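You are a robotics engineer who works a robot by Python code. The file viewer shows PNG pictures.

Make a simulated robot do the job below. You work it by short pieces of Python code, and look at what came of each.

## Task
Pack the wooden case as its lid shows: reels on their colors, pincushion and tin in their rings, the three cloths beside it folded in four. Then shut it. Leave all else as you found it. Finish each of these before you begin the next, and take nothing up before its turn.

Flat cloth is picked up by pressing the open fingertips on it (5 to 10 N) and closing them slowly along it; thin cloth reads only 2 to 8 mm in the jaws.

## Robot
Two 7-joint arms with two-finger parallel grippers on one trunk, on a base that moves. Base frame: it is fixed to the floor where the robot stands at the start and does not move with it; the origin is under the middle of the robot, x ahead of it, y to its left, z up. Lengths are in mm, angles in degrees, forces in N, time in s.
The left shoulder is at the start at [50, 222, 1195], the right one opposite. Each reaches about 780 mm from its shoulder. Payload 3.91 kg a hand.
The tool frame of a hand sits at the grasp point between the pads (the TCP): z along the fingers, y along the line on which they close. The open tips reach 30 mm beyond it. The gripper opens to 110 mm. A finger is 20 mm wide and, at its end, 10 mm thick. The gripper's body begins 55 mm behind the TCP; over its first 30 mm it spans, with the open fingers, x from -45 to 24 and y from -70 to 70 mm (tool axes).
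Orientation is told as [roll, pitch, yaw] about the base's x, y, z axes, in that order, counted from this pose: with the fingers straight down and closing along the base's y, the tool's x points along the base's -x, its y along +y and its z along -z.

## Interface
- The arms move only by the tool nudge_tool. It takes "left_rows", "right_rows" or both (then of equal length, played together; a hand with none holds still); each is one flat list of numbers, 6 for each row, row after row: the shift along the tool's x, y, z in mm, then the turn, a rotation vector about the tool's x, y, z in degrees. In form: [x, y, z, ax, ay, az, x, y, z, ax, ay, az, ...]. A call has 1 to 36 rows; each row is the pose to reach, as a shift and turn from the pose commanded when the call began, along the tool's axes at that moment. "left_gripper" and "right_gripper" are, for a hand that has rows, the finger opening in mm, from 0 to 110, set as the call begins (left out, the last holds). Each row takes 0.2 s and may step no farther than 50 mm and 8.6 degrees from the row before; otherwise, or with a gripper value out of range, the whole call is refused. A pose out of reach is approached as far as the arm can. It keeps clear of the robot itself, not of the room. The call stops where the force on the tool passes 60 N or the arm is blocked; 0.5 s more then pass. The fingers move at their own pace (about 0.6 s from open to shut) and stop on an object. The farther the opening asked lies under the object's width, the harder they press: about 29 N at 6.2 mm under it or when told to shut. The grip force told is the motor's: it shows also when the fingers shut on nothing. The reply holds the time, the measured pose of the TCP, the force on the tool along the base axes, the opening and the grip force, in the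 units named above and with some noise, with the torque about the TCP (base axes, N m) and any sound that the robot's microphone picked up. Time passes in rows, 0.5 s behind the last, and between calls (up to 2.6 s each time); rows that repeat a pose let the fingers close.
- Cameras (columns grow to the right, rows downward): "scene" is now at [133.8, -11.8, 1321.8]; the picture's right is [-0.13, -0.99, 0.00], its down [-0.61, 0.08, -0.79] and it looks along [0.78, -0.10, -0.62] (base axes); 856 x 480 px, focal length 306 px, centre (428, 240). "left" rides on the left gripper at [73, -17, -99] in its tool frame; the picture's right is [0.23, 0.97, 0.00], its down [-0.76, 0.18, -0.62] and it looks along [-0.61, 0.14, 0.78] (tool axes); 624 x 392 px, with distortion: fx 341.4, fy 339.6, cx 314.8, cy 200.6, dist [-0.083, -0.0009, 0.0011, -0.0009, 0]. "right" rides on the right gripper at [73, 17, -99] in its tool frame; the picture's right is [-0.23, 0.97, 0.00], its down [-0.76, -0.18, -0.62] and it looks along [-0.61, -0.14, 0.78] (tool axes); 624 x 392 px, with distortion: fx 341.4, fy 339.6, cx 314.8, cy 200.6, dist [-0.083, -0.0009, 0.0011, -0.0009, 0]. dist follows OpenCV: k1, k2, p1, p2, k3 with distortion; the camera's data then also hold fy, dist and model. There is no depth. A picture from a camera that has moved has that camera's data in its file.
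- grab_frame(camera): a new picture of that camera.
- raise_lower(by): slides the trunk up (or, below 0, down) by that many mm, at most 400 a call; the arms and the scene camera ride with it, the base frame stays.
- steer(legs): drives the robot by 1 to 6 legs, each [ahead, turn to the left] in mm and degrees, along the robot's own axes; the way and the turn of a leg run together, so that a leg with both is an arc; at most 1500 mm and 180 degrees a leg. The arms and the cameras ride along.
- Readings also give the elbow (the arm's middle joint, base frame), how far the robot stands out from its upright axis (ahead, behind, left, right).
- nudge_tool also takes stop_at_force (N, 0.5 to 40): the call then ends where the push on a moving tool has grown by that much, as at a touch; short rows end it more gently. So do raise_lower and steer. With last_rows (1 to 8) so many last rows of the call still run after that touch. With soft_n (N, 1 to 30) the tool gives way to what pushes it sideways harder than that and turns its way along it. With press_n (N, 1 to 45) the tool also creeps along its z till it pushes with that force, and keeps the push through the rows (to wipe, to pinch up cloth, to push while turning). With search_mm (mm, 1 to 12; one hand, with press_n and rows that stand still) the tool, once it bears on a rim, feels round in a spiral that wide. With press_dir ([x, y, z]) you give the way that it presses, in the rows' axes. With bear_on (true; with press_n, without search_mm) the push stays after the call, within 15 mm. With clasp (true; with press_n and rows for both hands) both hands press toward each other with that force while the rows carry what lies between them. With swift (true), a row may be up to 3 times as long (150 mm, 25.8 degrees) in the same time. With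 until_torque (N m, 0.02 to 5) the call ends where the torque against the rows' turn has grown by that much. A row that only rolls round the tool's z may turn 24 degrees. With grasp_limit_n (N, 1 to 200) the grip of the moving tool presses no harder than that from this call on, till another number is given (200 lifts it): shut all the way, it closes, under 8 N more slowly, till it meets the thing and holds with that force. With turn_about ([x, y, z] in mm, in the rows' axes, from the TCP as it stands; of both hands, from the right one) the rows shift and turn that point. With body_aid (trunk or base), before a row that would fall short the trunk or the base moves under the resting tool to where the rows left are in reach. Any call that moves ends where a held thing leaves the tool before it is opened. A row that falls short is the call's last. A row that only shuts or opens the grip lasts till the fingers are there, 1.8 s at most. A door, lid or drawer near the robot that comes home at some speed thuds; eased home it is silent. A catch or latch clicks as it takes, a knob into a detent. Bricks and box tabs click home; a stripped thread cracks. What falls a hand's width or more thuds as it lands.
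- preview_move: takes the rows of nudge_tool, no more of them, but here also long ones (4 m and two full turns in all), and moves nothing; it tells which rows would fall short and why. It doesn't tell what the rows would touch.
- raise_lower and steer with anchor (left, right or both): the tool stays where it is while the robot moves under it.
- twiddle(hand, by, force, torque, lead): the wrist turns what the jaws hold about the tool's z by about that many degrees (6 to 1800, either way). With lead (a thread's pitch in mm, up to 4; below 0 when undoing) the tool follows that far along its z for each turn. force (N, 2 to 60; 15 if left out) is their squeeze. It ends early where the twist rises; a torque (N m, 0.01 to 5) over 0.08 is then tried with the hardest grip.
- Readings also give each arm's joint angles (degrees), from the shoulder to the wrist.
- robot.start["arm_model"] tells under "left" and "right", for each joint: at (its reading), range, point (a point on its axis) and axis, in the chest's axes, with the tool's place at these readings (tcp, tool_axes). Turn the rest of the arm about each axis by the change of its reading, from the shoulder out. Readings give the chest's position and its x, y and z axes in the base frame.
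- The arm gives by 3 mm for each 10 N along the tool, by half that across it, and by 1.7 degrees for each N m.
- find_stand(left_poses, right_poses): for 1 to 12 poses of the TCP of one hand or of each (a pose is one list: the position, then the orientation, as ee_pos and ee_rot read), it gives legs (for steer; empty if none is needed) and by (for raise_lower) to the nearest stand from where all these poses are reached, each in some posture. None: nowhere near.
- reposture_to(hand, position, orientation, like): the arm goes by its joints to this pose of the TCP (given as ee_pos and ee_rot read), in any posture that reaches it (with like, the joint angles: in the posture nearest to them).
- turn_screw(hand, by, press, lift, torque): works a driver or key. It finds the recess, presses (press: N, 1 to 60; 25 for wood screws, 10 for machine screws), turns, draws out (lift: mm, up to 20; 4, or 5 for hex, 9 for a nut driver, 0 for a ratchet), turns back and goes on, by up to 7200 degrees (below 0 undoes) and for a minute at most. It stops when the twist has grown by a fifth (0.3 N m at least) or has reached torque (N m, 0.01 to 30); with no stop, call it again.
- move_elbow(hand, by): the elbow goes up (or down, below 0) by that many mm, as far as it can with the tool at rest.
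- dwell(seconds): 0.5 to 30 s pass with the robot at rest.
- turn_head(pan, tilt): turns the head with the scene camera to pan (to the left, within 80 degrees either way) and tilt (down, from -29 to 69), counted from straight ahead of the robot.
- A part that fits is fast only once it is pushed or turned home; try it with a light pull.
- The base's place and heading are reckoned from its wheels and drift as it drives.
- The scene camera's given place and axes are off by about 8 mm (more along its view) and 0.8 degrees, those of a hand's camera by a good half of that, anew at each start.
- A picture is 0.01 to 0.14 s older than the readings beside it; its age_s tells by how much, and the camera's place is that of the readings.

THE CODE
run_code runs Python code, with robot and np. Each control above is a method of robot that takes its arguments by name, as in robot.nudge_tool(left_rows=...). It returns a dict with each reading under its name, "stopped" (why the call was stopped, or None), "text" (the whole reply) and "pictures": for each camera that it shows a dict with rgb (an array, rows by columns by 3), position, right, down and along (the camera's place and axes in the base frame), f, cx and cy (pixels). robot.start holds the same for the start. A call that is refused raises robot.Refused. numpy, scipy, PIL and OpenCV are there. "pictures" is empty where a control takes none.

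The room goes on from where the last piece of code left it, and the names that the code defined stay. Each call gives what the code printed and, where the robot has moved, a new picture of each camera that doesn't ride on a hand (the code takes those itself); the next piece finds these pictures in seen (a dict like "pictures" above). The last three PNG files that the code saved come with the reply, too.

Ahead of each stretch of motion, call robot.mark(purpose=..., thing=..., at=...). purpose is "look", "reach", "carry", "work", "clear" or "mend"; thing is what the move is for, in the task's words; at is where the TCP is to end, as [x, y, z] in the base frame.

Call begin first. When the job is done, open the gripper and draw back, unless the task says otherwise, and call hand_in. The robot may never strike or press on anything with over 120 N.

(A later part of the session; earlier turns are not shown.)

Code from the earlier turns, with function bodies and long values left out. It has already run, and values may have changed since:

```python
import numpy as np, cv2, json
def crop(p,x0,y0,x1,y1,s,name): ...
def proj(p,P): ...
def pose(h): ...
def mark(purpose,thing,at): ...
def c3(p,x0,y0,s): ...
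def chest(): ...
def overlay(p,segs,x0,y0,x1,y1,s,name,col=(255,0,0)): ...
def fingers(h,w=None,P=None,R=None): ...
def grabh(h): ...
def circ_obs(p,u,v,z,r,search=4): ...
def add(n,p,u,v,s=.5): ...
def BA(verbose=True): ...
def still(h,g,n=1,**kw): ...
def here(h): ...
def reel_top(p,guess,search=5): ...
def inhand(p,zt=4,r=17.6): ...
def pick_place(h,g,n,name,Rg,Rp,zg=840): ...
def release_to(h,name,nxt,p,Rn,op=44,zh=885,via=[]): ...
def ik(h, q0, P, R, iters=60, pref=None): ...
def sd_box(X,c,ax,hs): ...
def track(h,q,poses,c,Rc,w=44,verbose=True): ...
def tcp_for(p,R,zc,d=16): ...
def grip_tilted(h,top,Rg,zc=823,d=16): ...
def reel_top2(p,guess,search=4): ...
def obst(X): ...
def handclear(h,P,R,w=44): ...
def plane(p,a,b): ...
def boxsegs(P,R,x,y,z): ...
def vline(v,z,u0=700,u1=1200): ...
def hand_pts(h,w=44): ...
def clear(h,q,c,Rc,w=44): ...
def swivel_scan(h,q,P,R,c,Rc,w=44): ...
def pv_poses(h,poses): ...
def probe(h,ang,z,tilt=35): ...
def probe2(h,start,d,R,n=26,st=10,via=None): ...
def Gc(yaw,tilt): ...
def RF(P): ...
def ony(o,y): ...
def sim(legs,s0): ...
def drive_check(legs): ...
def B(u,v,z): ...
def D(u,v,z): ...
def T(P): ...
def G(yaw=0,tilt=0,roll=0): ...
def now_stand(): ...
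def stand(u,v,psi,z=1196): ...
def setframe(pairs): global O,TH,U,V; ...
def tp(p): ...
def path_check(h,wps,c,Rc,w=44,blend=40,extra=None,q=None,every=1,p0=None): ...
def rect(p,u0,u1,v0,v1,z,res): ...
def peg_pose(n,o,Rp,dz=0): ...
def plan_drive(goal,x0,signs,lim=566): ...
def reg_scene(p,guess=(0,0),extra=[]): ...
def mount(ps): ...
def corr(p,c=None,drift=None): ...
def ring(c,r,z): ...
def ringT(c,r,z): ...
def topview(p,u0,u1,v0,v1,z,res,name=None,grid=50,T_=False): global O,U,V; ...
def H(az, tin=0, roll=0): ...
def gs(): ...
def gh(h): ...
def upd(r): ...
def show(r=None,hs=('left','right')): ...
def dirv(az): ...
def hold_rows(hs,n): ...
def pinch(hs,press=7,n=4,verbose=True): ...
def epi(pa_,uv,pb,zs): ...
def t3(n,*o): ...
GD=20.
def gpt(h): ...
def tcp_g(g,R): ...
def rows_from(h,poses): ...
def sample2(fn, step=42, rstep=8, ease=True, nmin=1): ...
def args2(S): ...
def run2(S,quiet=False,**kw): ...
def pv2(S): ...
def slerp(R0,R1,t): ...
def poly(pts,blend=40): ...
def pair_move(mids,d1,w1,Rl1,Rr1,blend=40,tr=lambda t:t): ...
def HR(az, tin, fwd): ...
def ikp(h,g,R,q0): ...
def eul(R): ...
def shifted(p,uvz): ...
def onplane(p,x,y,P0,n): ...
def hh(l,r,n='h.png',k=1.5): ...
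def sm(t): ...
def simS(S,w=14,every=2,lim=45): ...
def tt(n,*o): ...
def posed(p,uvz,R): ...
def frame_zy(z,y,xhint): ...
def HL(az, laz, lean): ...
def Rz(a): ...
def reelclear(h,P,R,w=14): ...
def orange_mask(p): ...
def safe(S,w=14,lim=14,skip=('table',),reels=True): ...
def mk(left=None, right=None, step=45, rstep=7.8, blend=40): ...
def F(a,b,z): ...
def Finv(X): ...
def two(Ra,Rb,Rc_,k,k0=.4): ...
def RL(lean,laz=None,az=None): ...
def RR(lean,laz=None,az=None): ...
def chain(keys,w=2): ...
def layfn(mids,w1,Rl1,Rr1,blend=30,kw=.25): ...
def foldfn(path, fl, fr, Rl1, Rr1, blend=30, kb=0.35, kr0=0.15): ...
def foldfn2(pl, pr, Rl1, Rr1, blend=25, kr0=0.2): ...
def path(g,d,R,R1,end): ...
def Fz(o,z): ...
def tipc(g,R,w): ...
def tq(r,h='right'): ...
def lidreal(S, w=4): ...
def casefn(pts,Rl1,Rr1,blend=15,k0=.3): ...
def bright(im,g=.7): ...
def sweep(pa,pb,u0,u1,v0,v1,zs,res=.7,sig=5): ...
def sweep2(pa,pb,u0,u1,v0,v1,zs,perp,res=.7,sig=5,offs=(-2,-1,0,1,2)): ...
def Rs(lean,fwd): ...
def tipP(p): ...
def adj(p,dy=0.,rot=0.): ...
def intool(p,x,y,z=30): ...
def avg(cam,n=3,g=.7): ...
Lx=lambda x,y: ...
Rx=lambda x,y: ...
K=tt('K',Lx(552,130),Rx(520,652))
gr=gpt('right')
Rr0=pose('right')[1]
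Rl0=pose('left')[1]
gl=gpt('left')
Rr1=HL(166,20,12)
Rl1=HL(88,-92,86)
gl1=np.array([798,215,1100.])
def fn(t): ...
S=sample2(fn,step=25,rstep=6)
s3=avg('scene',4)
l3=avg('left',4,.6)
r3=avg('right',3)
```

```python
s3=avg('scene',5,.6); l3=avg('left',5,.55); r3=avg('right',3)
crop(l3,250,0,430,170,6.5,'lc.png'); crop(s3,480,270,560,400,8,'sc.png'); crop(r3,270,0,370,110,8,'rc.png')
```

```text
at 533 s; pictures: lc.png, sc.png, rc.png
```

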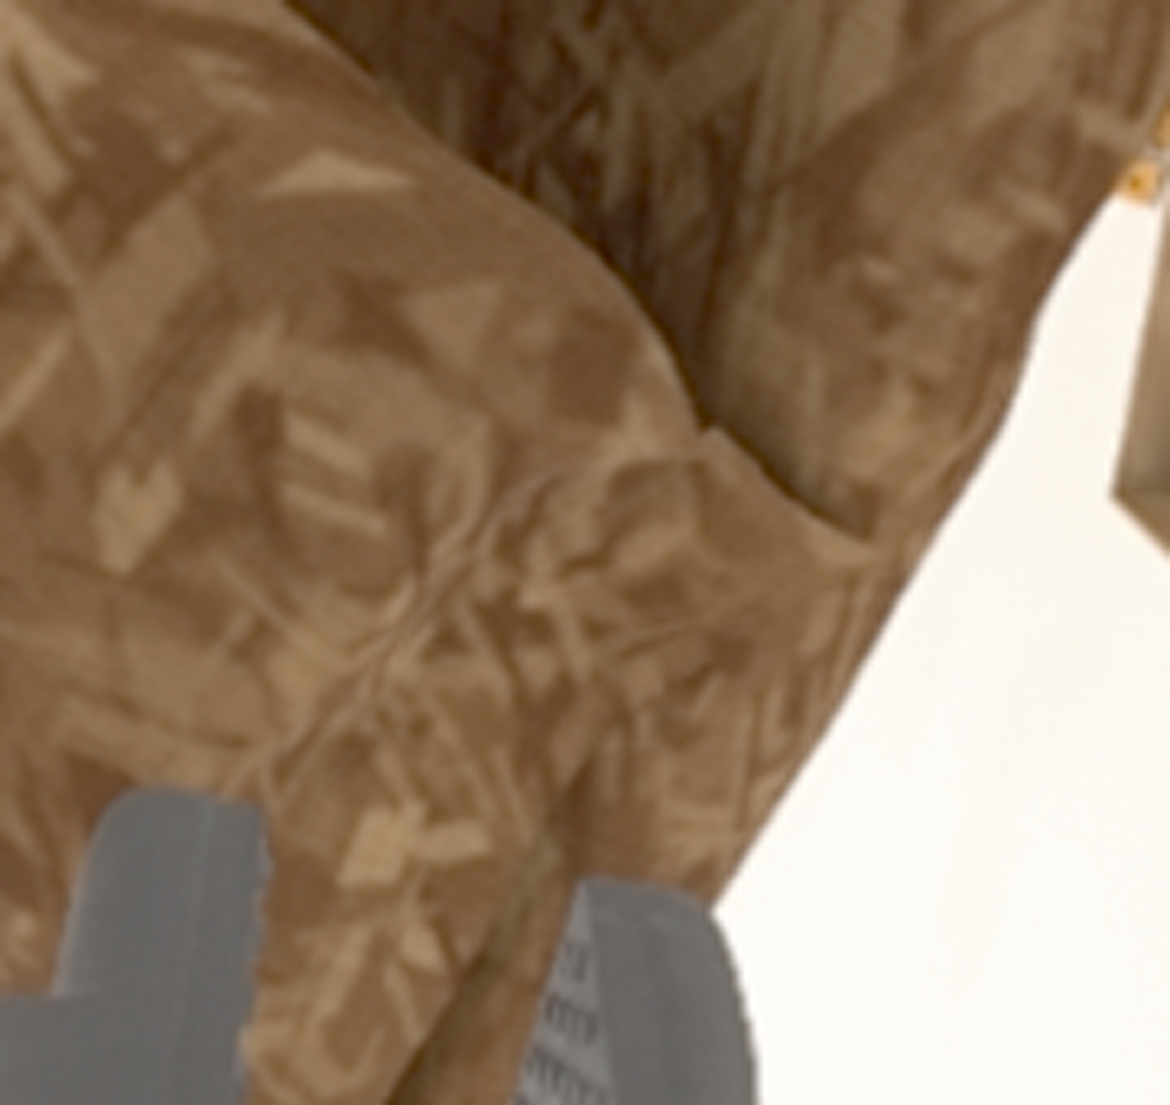

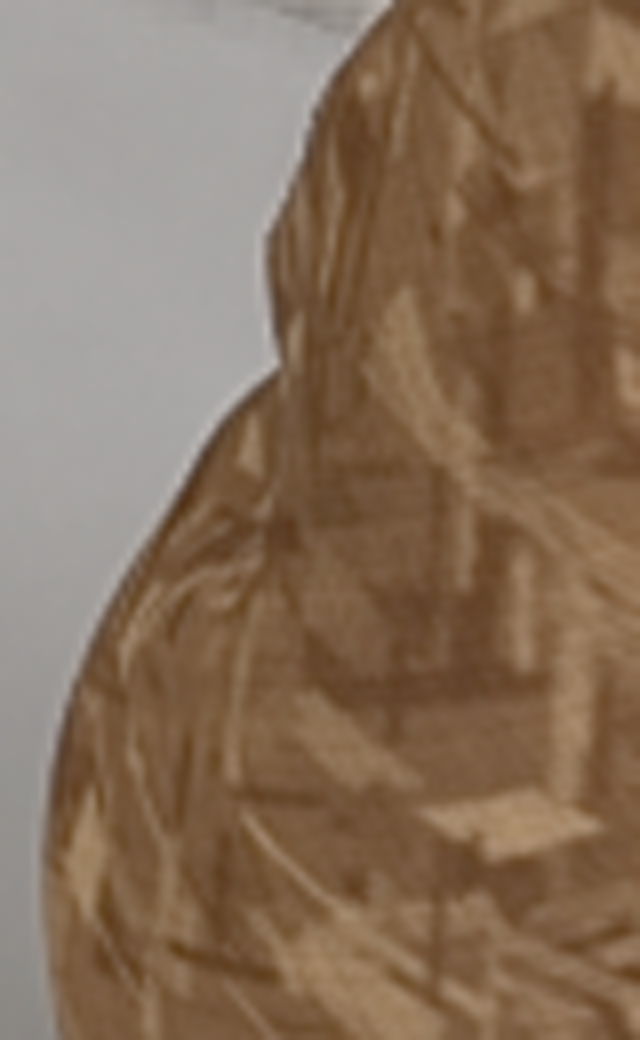

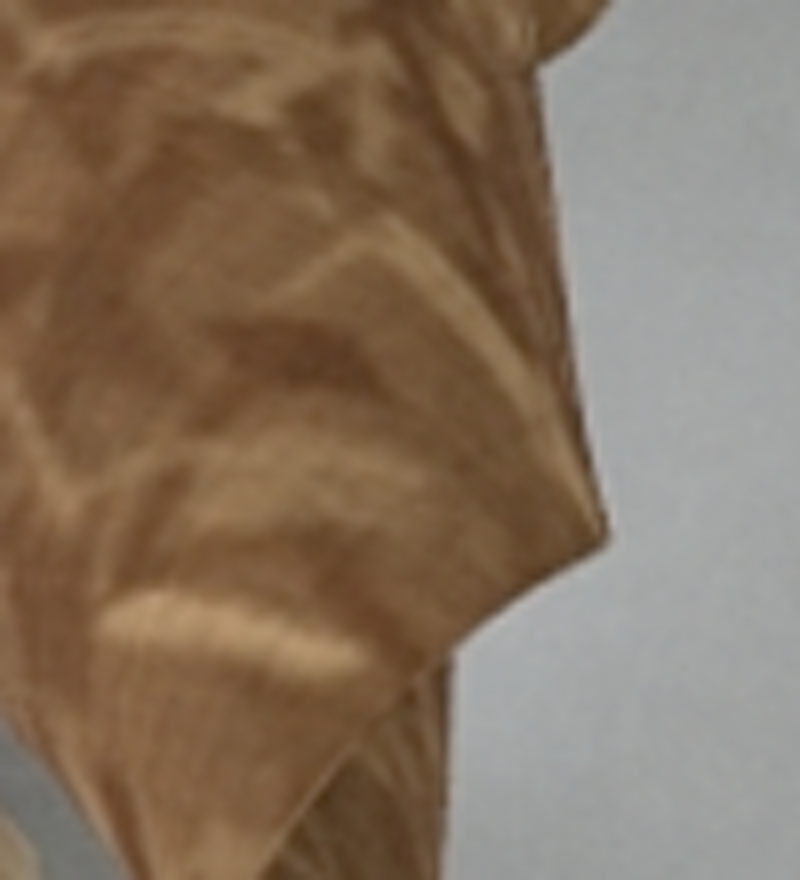

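```python
gr=gpt('right'); Rr0=pose('right')[1]; Rr1=HL(168,110,17); gr1=np.array([800,50,1314.])
def fn(t):
    Rr=slerp(Rr0,Rr1,t); return {'right':(tcp_g(gr+(gr1-gr)*t,Rr),Rr)}
S=sample2(fn,step=12,rstep=4)
simS(S,20,every=5)
if safe(S,20,25) and pv2(S):
    mark('carry','brown cloth',S['right'][-1][0])
    run2(S)
```

```text
right 0 [797, 44, 1314] [135, 5, -92, 77, -53, 92, -98] 0.0 {}
right 5 [802, 44, 1332] [129, 4, -88, 65, -44, 98, -105] 0.0 {}
right 6 [802, 45, 1333] [128, 4, -87, 64, -43, 99, -105] 0.0 {}
clearance {}
7 rows: every row is in reach
right uvz [ 801.7   44.2 1333.2] F [ 0.2  0.1 -0.3] w 1.6 g 14.7 elb [ 674. -228. 1404.] q [128, 4, -87, 64, -44, 100, -105]
t 534.8 chest z 1219.8
at 535 s; pictures: scene
```

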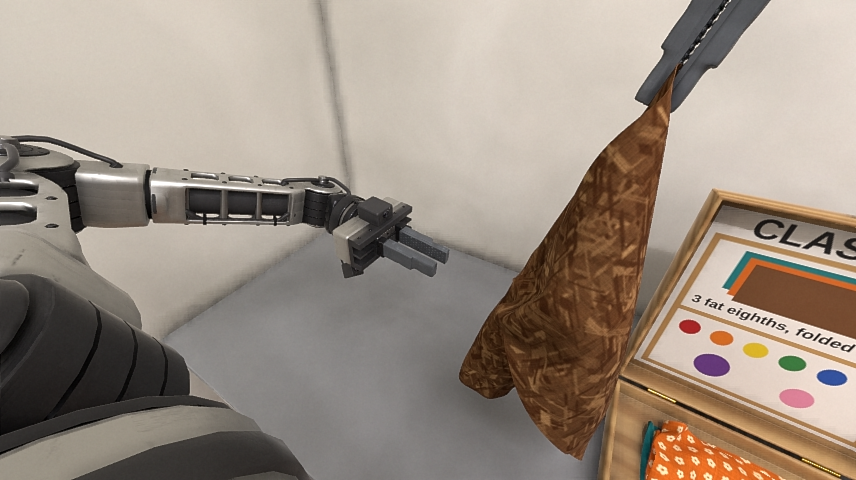

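```python
s3=avg('scene',4); l3=avg('left',4,.6); r3=avg('right',3)
crop(s3,420,50,720,480,2.4,'sc.png'); hh(l3,r3)
```

```text
at 536 s; pictures: sc.png, h.png
```

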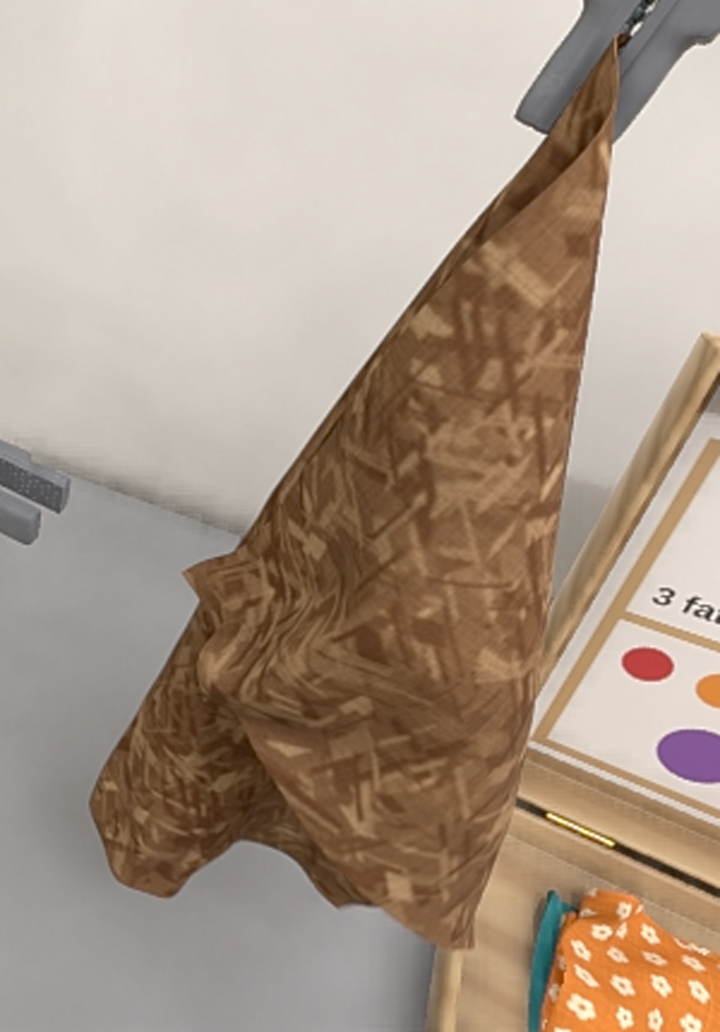

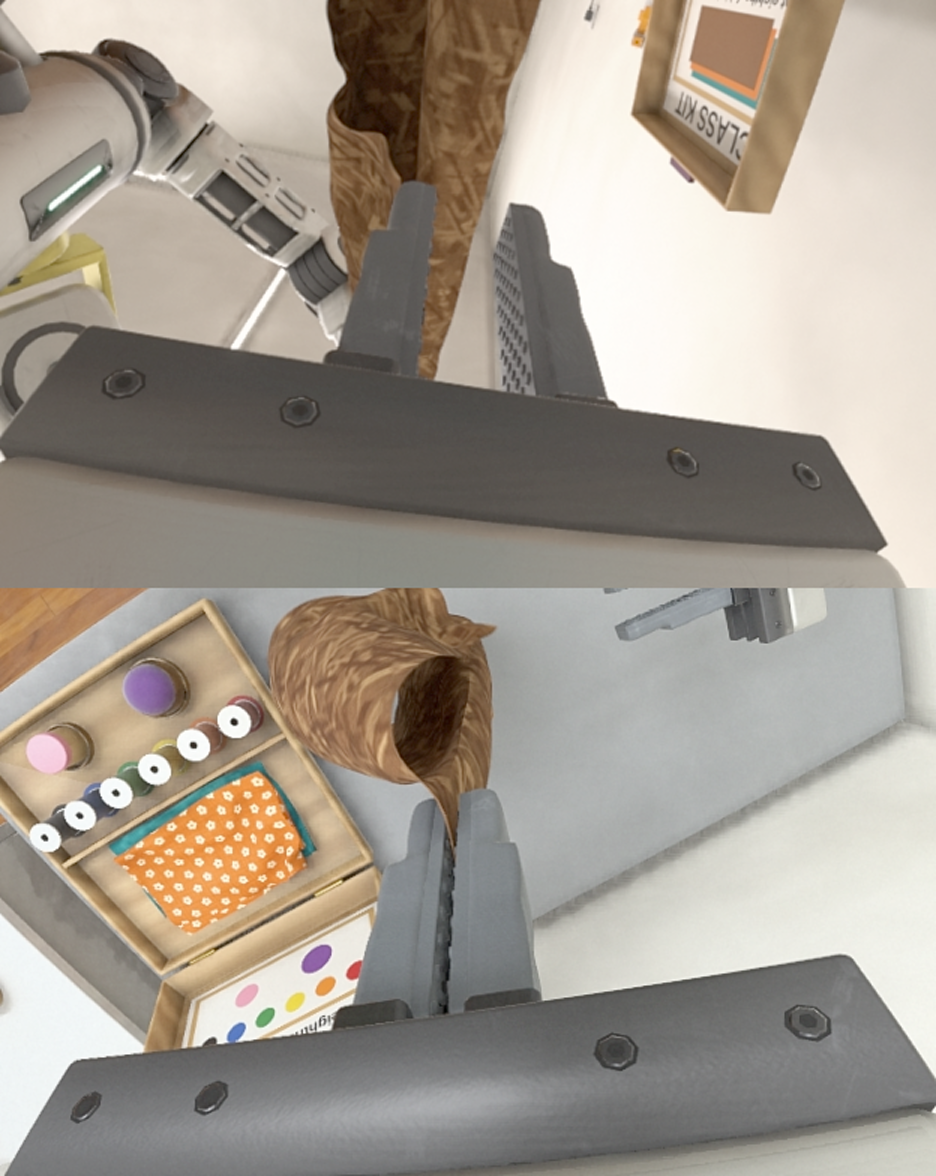

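```python
s3=avg('scene',5,.6); l3=avg('left',5,.55); r3=avg('right',4,.6)
crop(l3,200,30,310,160,8,'lc.png'); crop(s3,480,255,560,365,9,'sc.png'); crop(r3,270,0,350,70,12,'rc.png')
```

```text
at 539 s; pictures: lc.png, sc.png, rc.png
```

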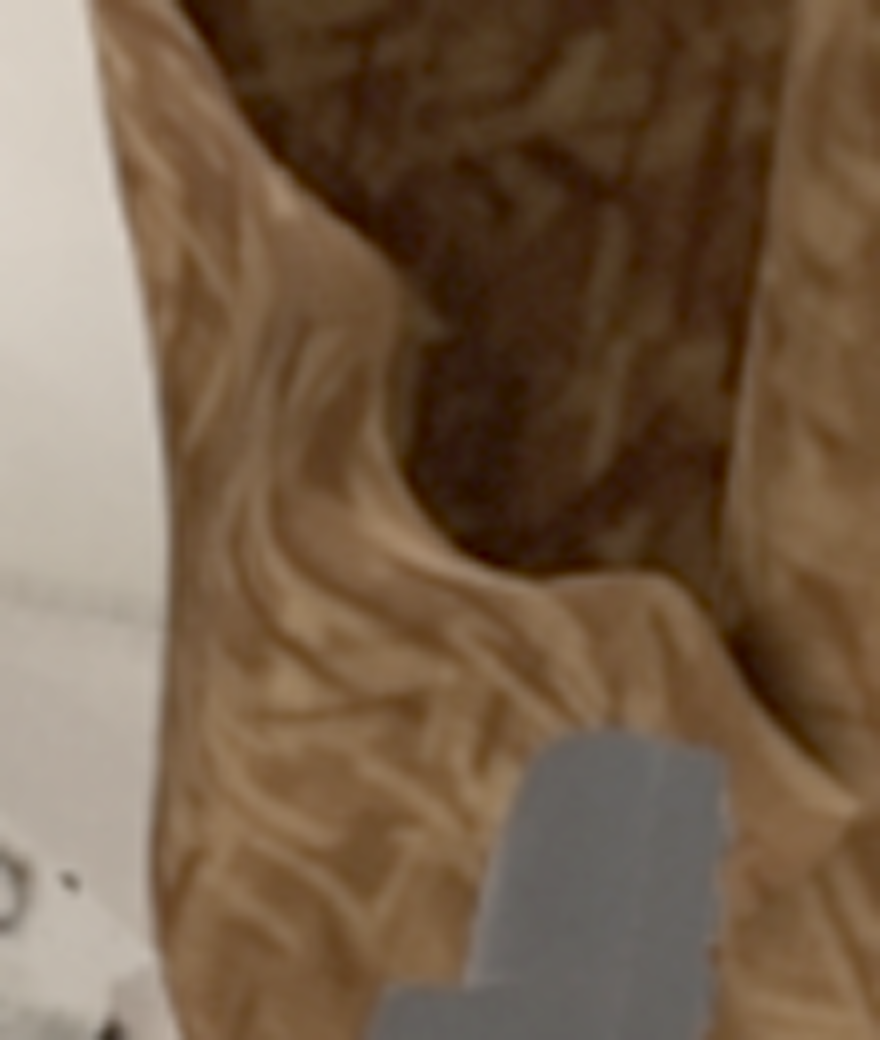

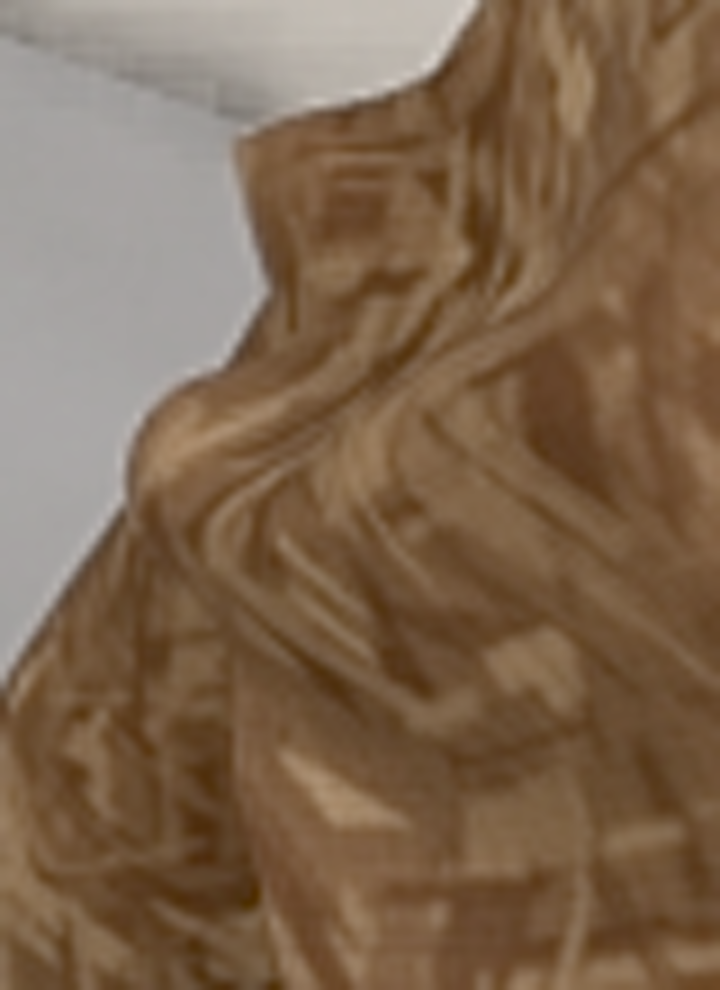

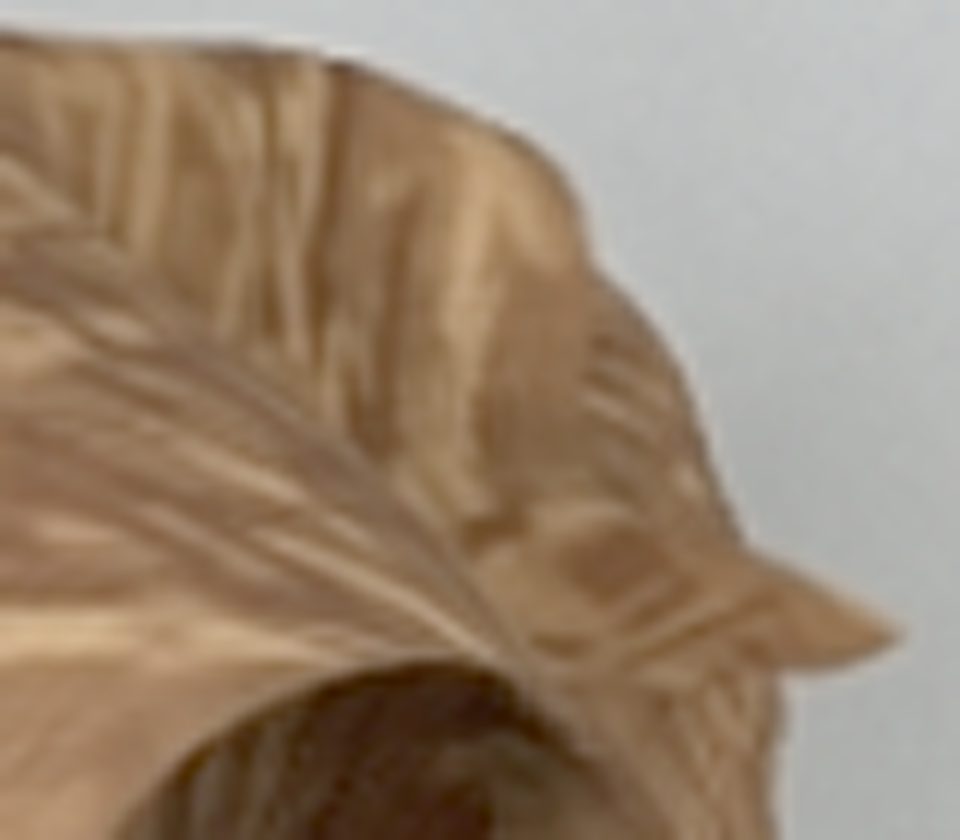

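```python
Lx=c3(l3,200,30,8); Sx=c3(s3,480,255,9); Rx=c3(r3,270,0,12)
K=tt('tip',Lx(862,806),Sx(235,143),Rx(905,635)); eL=tt('long',Lx(680,582),Sx(275,295)); tt('wave',Lx(400,520),Sx(150,450),Rx(500,150))
dp=tt('dark patch',Sx(355,205),Rx(610,560)); eS=tt('short',Sx(330,112),Rx(790,672)); tt('streak',Sx(330,155),Rx(680,630))
def az_el(d): return round(float(np.degrees(np.arctan2(d[1],d[0])))),round(float(np.degrees(np.arcsin(d[2]/np.linalg.norm(d))))),round(float(np.linalg.norm(d)),1)
print(az_el(eL-K),az_el(eS-K),az_el(dp-K),gpt('left'))
nrm=np.cross(eL-K,eS-K); print(az_el(nrm))
```

```text
tip [ 798.4  124.8 1124.3] [0.6, 1.2, 1.5]
long [ 782.1  111.7 1114.9] [3.2, 3.2]
wave [ 756.2  116.  1111.9] [1.1, 1.9, 1.5]
dark patch [ 781.3  105.6 1137.5] [0.1, 0.1]
short [ 793.6  113.3 1138.9] [0.6, 0.6]
streak [ 787.7  109.4 1137.5] [1.2, 1.2]
(-141, -24, 22.9) (-113, 50, 19.2) (-132, 27, 28.9) [ 798.   214.7 1099.7]
(137, 17, 430.9)
at 539 s; pictures: none, as the robot has not moved
```

```python
zv=dirv(-123)+[0,0,.05]; Rg=frame_zy(zv,nrm,[0,0,-1]); zv=zv/np.linalg.norm(zv)
dgn=(eL-K)/np.linalg.norm(eL-K)+(eS-K)/np.linalg.norm(eS-K); dgn/=np.linalg.norm(dgn)
g=K+dgn*14; pre=g-zv*55; print(g,pre)
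S=mk(left=[(tcp_g(pre,Rg),Rg)],step=22,rstep=6)
S2={'left':S['left']+[(tcp_g(g,Rg),Rg)]}
simS(S2,18,every=3)
if safe(S,20,25) and pv2(S2):
    mark('reach','brown cloth',tcp_g(g,Rg))
    run2(S,left_gripper=17.)
    l4=avg('left',3,.6); s4=avg('scene',3,.6); r4=avg('right',2,.6)
    overlay(l4,fingers('left')+[[B(*K)]],240,40,400,200,6,'lc.png',(0,0,255)); overlay(s4,fingers('left')+[[B(*K)]],450,220,560,330,8,'sc.png',(0,0,255))
```

```text
[ 789.8  114.3 1127.5] [ 819.7  160.3 1124.7]
left 0 [801, 230, 1103] [103, 87, -124, 108, -1, 66, 72] 0.0 {}
left 3 [815, 204, 1113] [102, 73, -124, 98, 4, 78, 77] 0.0 {}
left 6 [829, 181, 1122] [99, 59, -123, 87, 9, 90, 82] 0.0 {}
left 8 [801, 131, 1126] [99, 57, -122, 96, 10, 81, 82] 0.0 {}
clearance {}
9 rows: every row is in reach
left uvz [ 830.   177.6 1124. ] F [-3.3  4.5 -0.1] w 17.0 g 0.1 elb [ 701.  460. 1231.] q [97, 58, -121, 85, 9, 92, 83]
t 541.5 chest z 1219.8
at 541 s; pictures: scene, lc.png, sc.png
```

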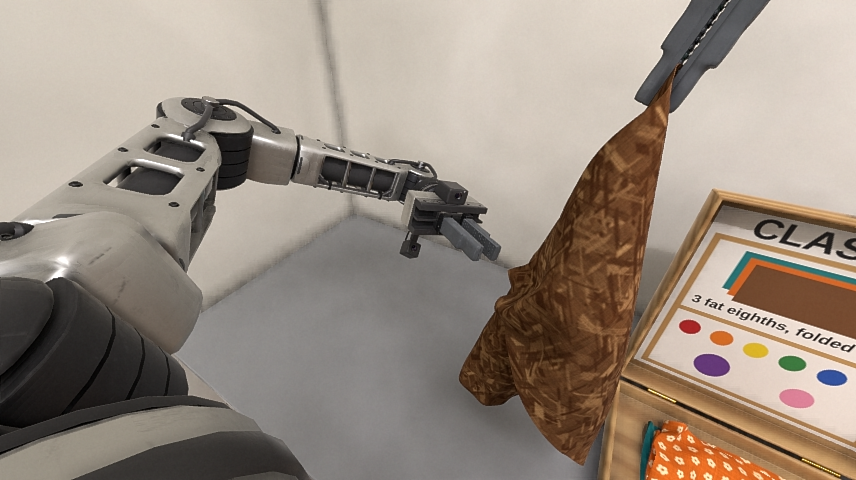

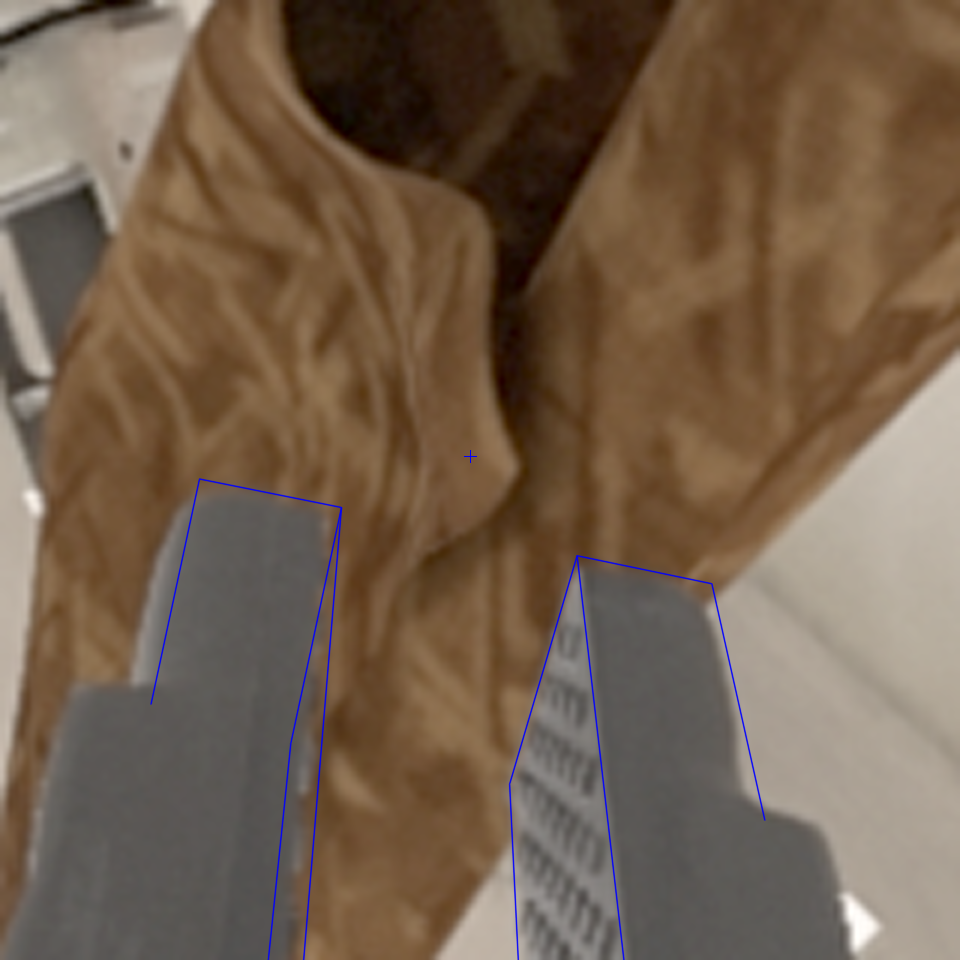

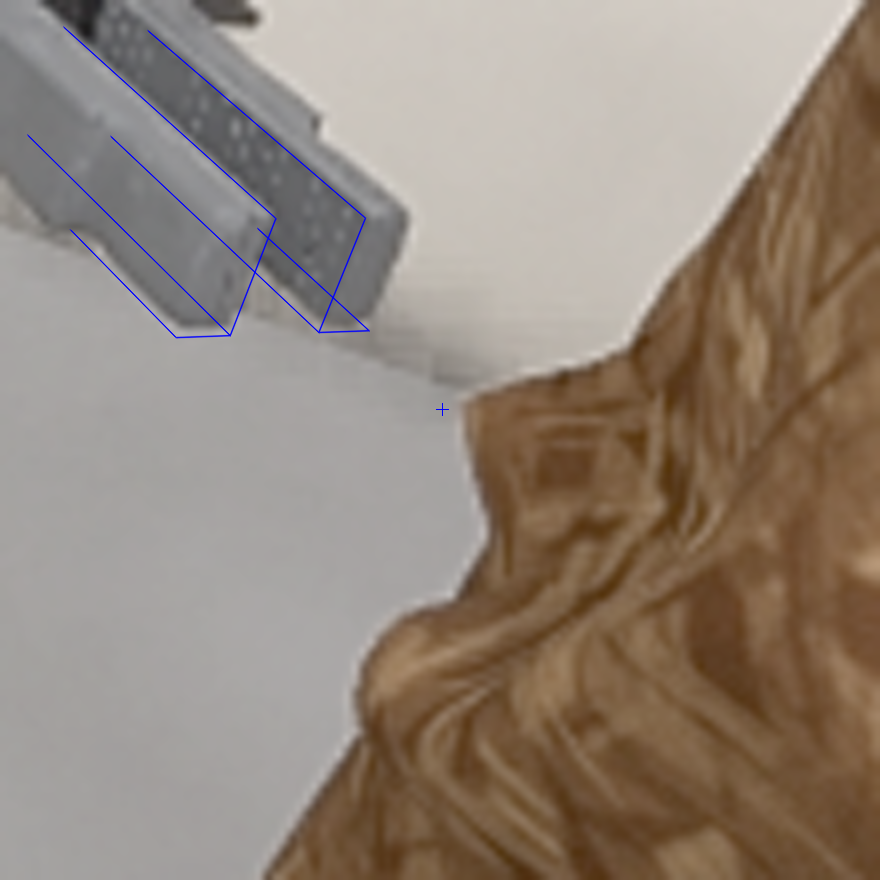

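```python
import inspect
l5=avg('left',4,.6); s5=avg('scene',4,.6); r5=avg('right',4,.6)
print(GD, K,g,zv,dgn); show()
overlay(l5,fingers('left')+[[B(*K)]],0,0,624,392,2,'a.png')
overlay(s5,fingers('left')+[[B(*K)]],330,80,650,380,3,'b.png')
overlay(r5,fingers('left')+[[B(*K)]],0,0,624,392,2,'c.png')
```

```text
20.0 [ 798.4  124.8 1124.3] [ 789.8  114.3 1127.5] [-0.5 -0.8  0. ] [-0.6 -0.8  0.2]
left uvz [ 830.   177.6 1124. ] F [-3.3  4.5 -0.1] w 17.0 g 0.1 elb [ 701.  460. 1231.] q [97, 58, -121, 85, 9, 92, 83]
right uvz [ 801.4   44.5 1333.3] F [ 0.2 -0.3 -0.4] w 1.6 g 14.4 elb [ 673. -228. 1404.] q [128, 4, -87, 64, -44, 100, -105]
t 541.5 chest z 1219.8
at 541 s; pictures: a.png, b.png, c.png
```

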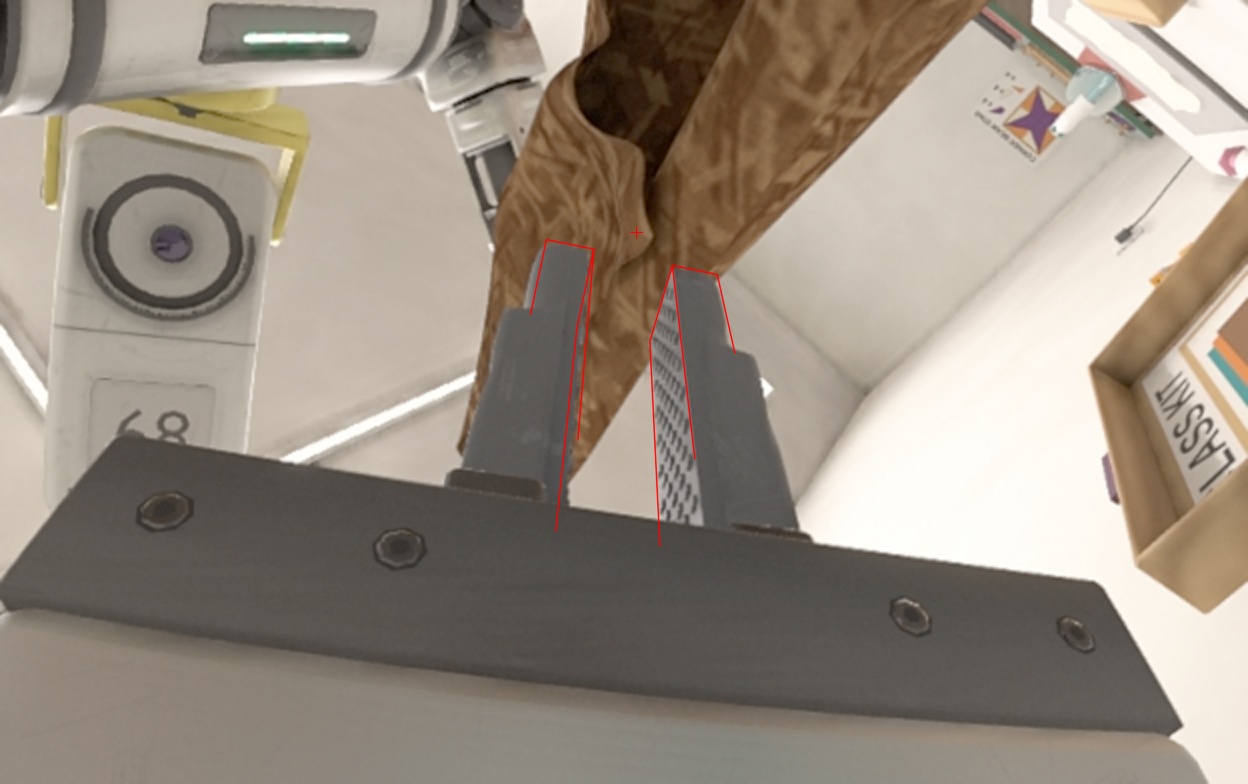

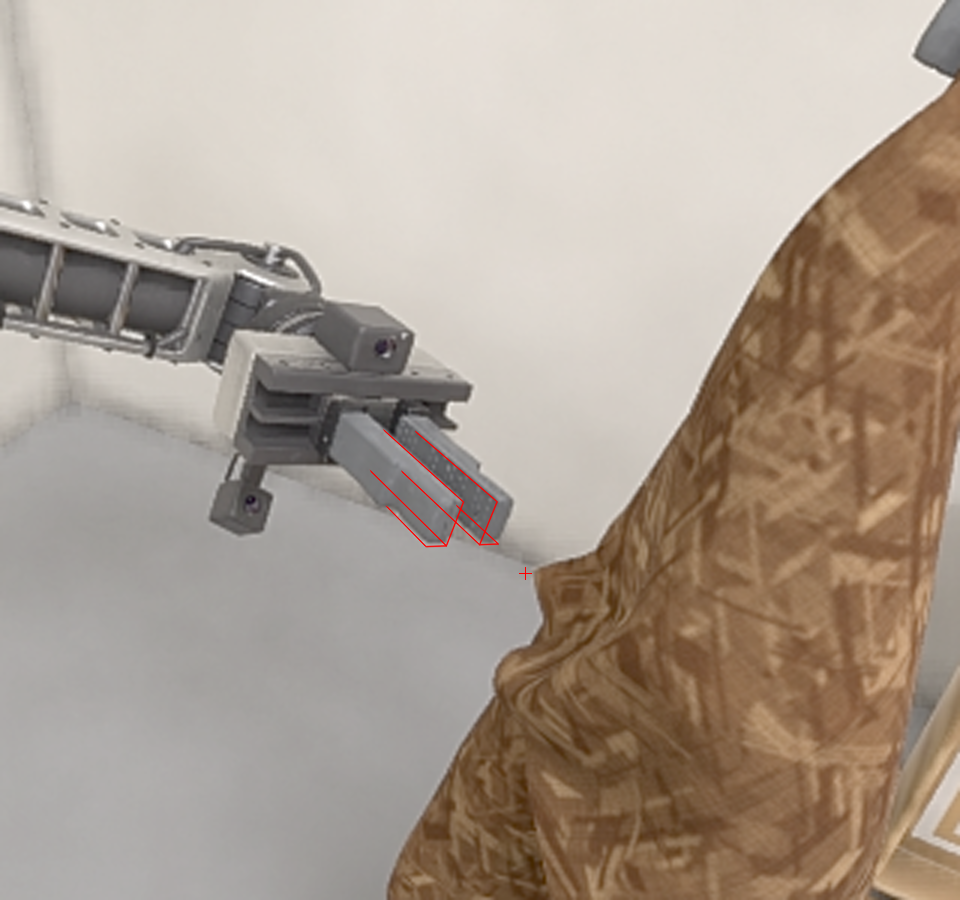

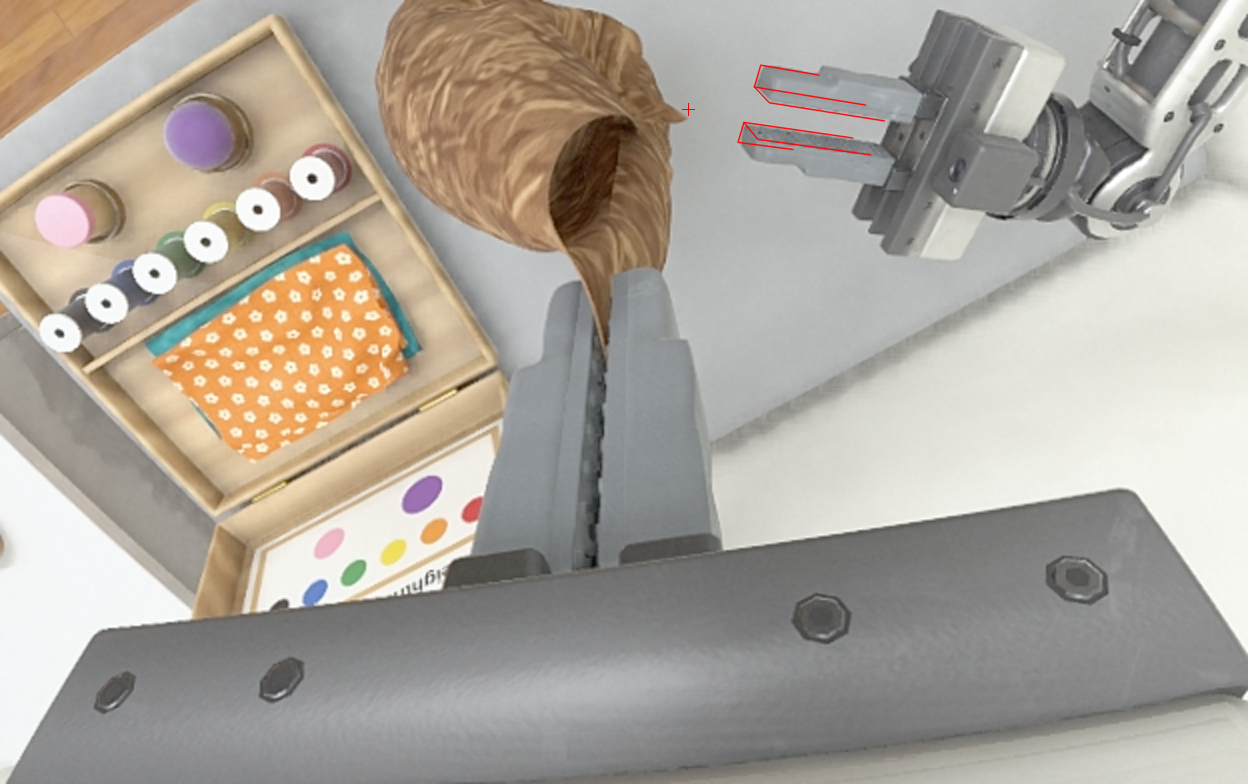

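```python
crop(l5,250,20,390,180,7,'a.png'); crop(s5,470,230,580,340,9,'b.png'); crop(r5,270,0,410,120,8,'c.png')
```

```text
at 541 s; pictures: a.png, b.png, c.png
```

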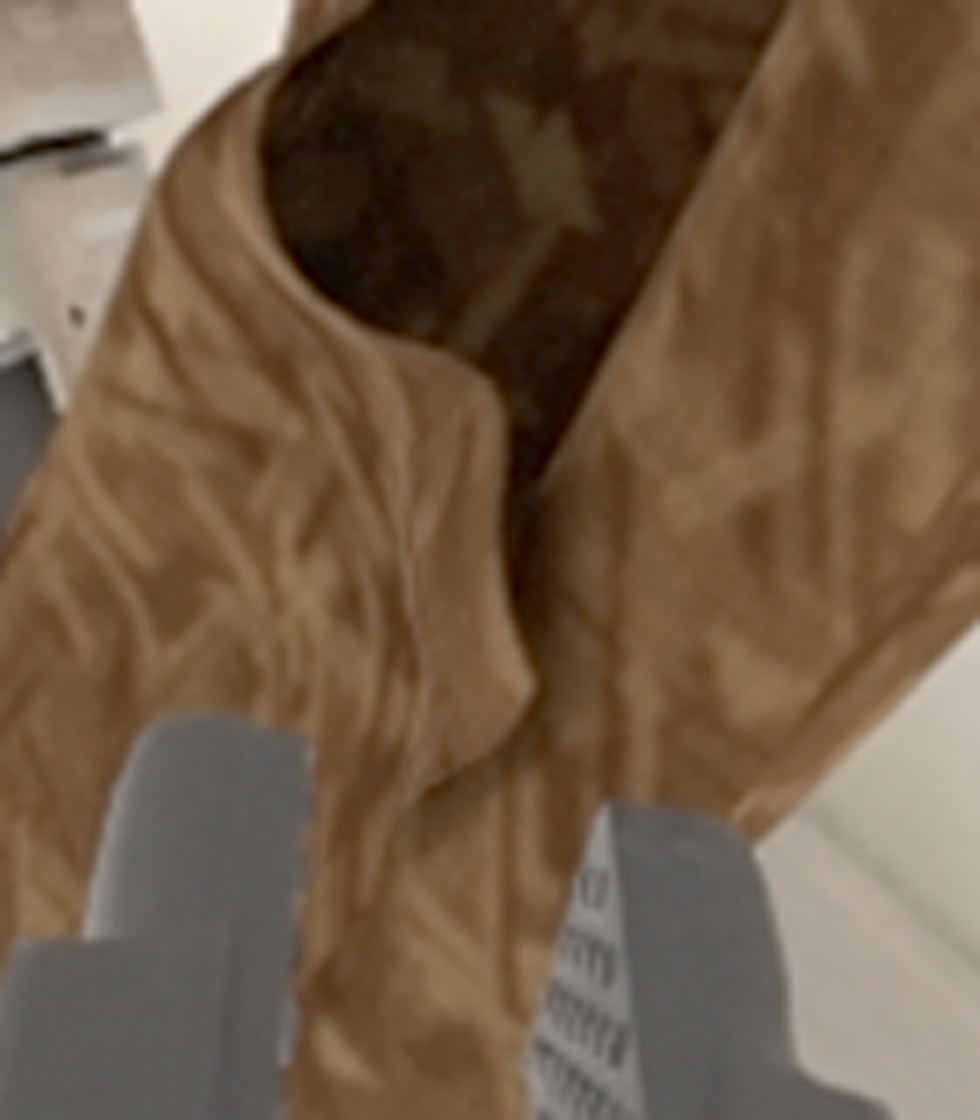

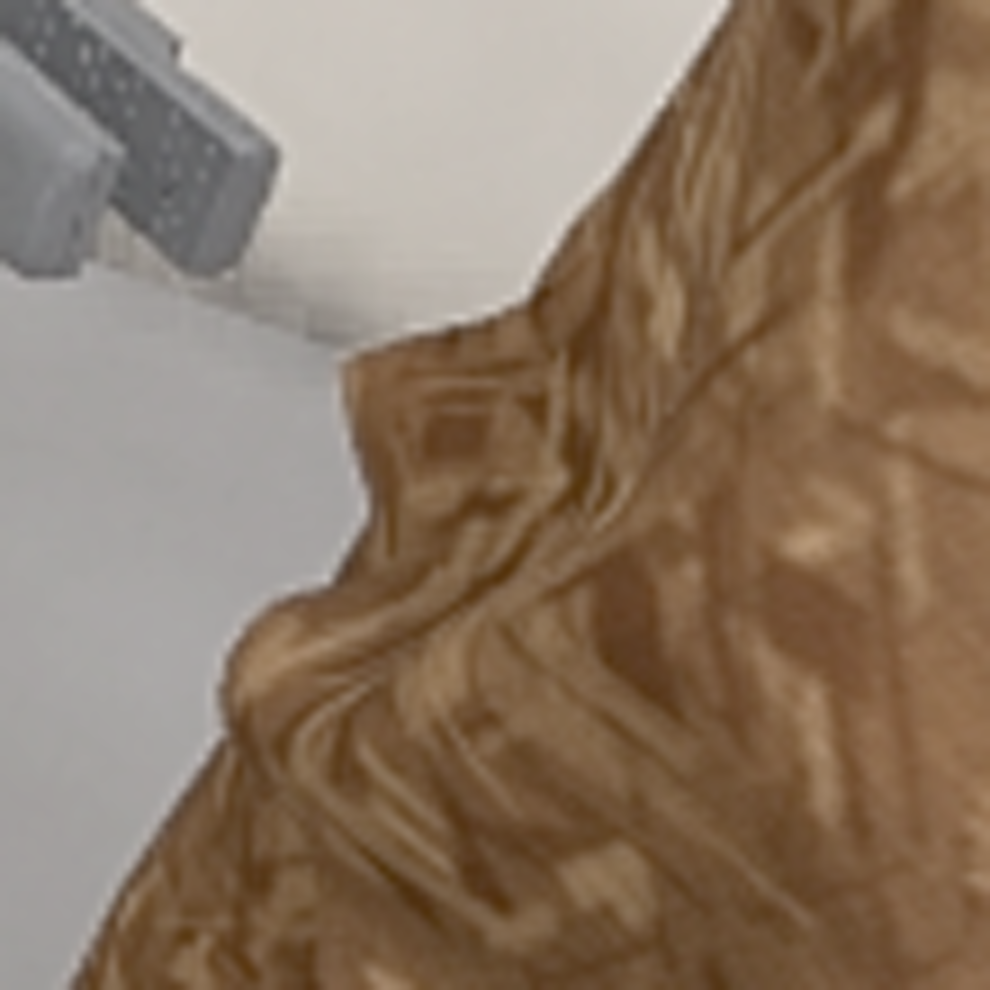

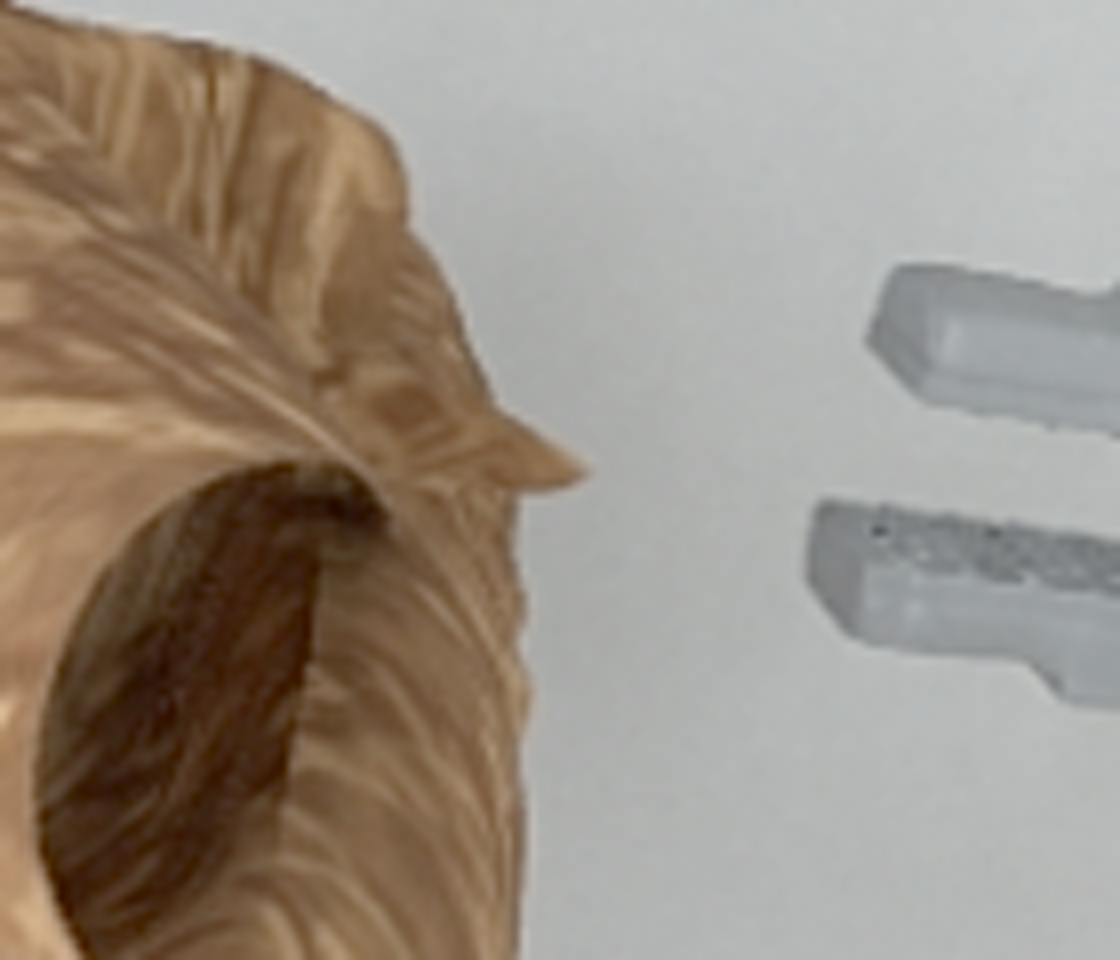

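```python
L=c3(l5,250,20,7); Sx=c3(s5,470,230,9); Rr_=c3(r5,270,0,8)
K2=tt('tip',L(538,688),Sx(340,364),Rr_(594,470))
tt('tip L+R',L(538,688),Rr_(594,470)); tt('tip L+S',L(538,688),Sx(340,364))
P,R=pose('left')
def it(p): return (R.T@(B(*p)-P)).round(1)
print('tip in tool',it(K2))
e1=tt('short edge kink',L(405,805),Sx(532,298),Rr_(400,490)); print(it(e1))
e2=tt('long edge pt',L(497,395),Sx(333,585)); print(it(e2))
e3=tt('long edge pt13',L(505,590),Sx(372,500)); print(it(e3))
print('tool axes in uvz',[ (T(P+R[:,i])-T(P)).round(2) for i in range(3)])
print(np.round(T(P+R[:,0]*100)-T(P)),np.round(T(P+R[:,1]*100)-T(P)),np.round(T(P+R[:,2]*100)-T(P)))
```

```text
tip [ 802.2  123.2 1123. ] [0.2, 0.3, 0.4]
tip L+R [ 802.2  123.6 1122.7] [0.2, 0.2]
tip L+S [ 802.4  123.1 1123. ] [0.1, 0.1]
tip in tool [ 1.9  7.3 60.6]
short edge kink [ 790.4   99.7 1150.8] [0.8, 2.2, 1.7]
[-24.3   2.2  88.1]
long edge pt [ 782.3  113.8 1110. ] [2.1, 2.1]
[18.6  0.4 78.8]
long edge pt13 [ 790.1  113.2 1120.2] [3.7, 3.7]
[ 6.6  3.9 75.5]
tool axes in uvz [array([-0.3,  0.1, -0.9]), array([ 0.8, -0.5, -0.3]), array([-0.6, -0.8,  0.1])]
[-28.  12. -95.] [ 79. -53. -30.] [-55. -84.   5.]
at 541 s; pictures: none, as the robot has not moved
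```

```python
P,R=pose('left')
P1=P+R@np.array([1.5,5,24.]); P2=P+R@np.array([1.5,5,53.5])
S=mk(left=[(P1,R),(P2,R)],step=12,blend=10)
ok=pv2(S) and safe(S,w=17)
if ok:
    mark('reach','brown cloth',P2); run2(S)
    l6=avg('left',4,.6); s6=avg('scene',4,.6); r6=avg('right',4,.6)
    crop(l6,230,30,410,240,5,'a.png'); crop(s6,440,220,600,360,6,'b.png'); crop(r6,250,0,450,150,6,'c.png')
```

```text
6 rows: every row is in reach
clearance {}
left uvz [ 804.2  129.9 1124.1] F [-1.5  4.1 -1.5] w 17.0 g 0.1 elb [ 706.  456. 1236.] q [99, 56, -122, 95, 10, 82, 82]
t 543.1 chest z 1219.5
at 543 s; pictures: scene, a.png, b.png, c.png
```

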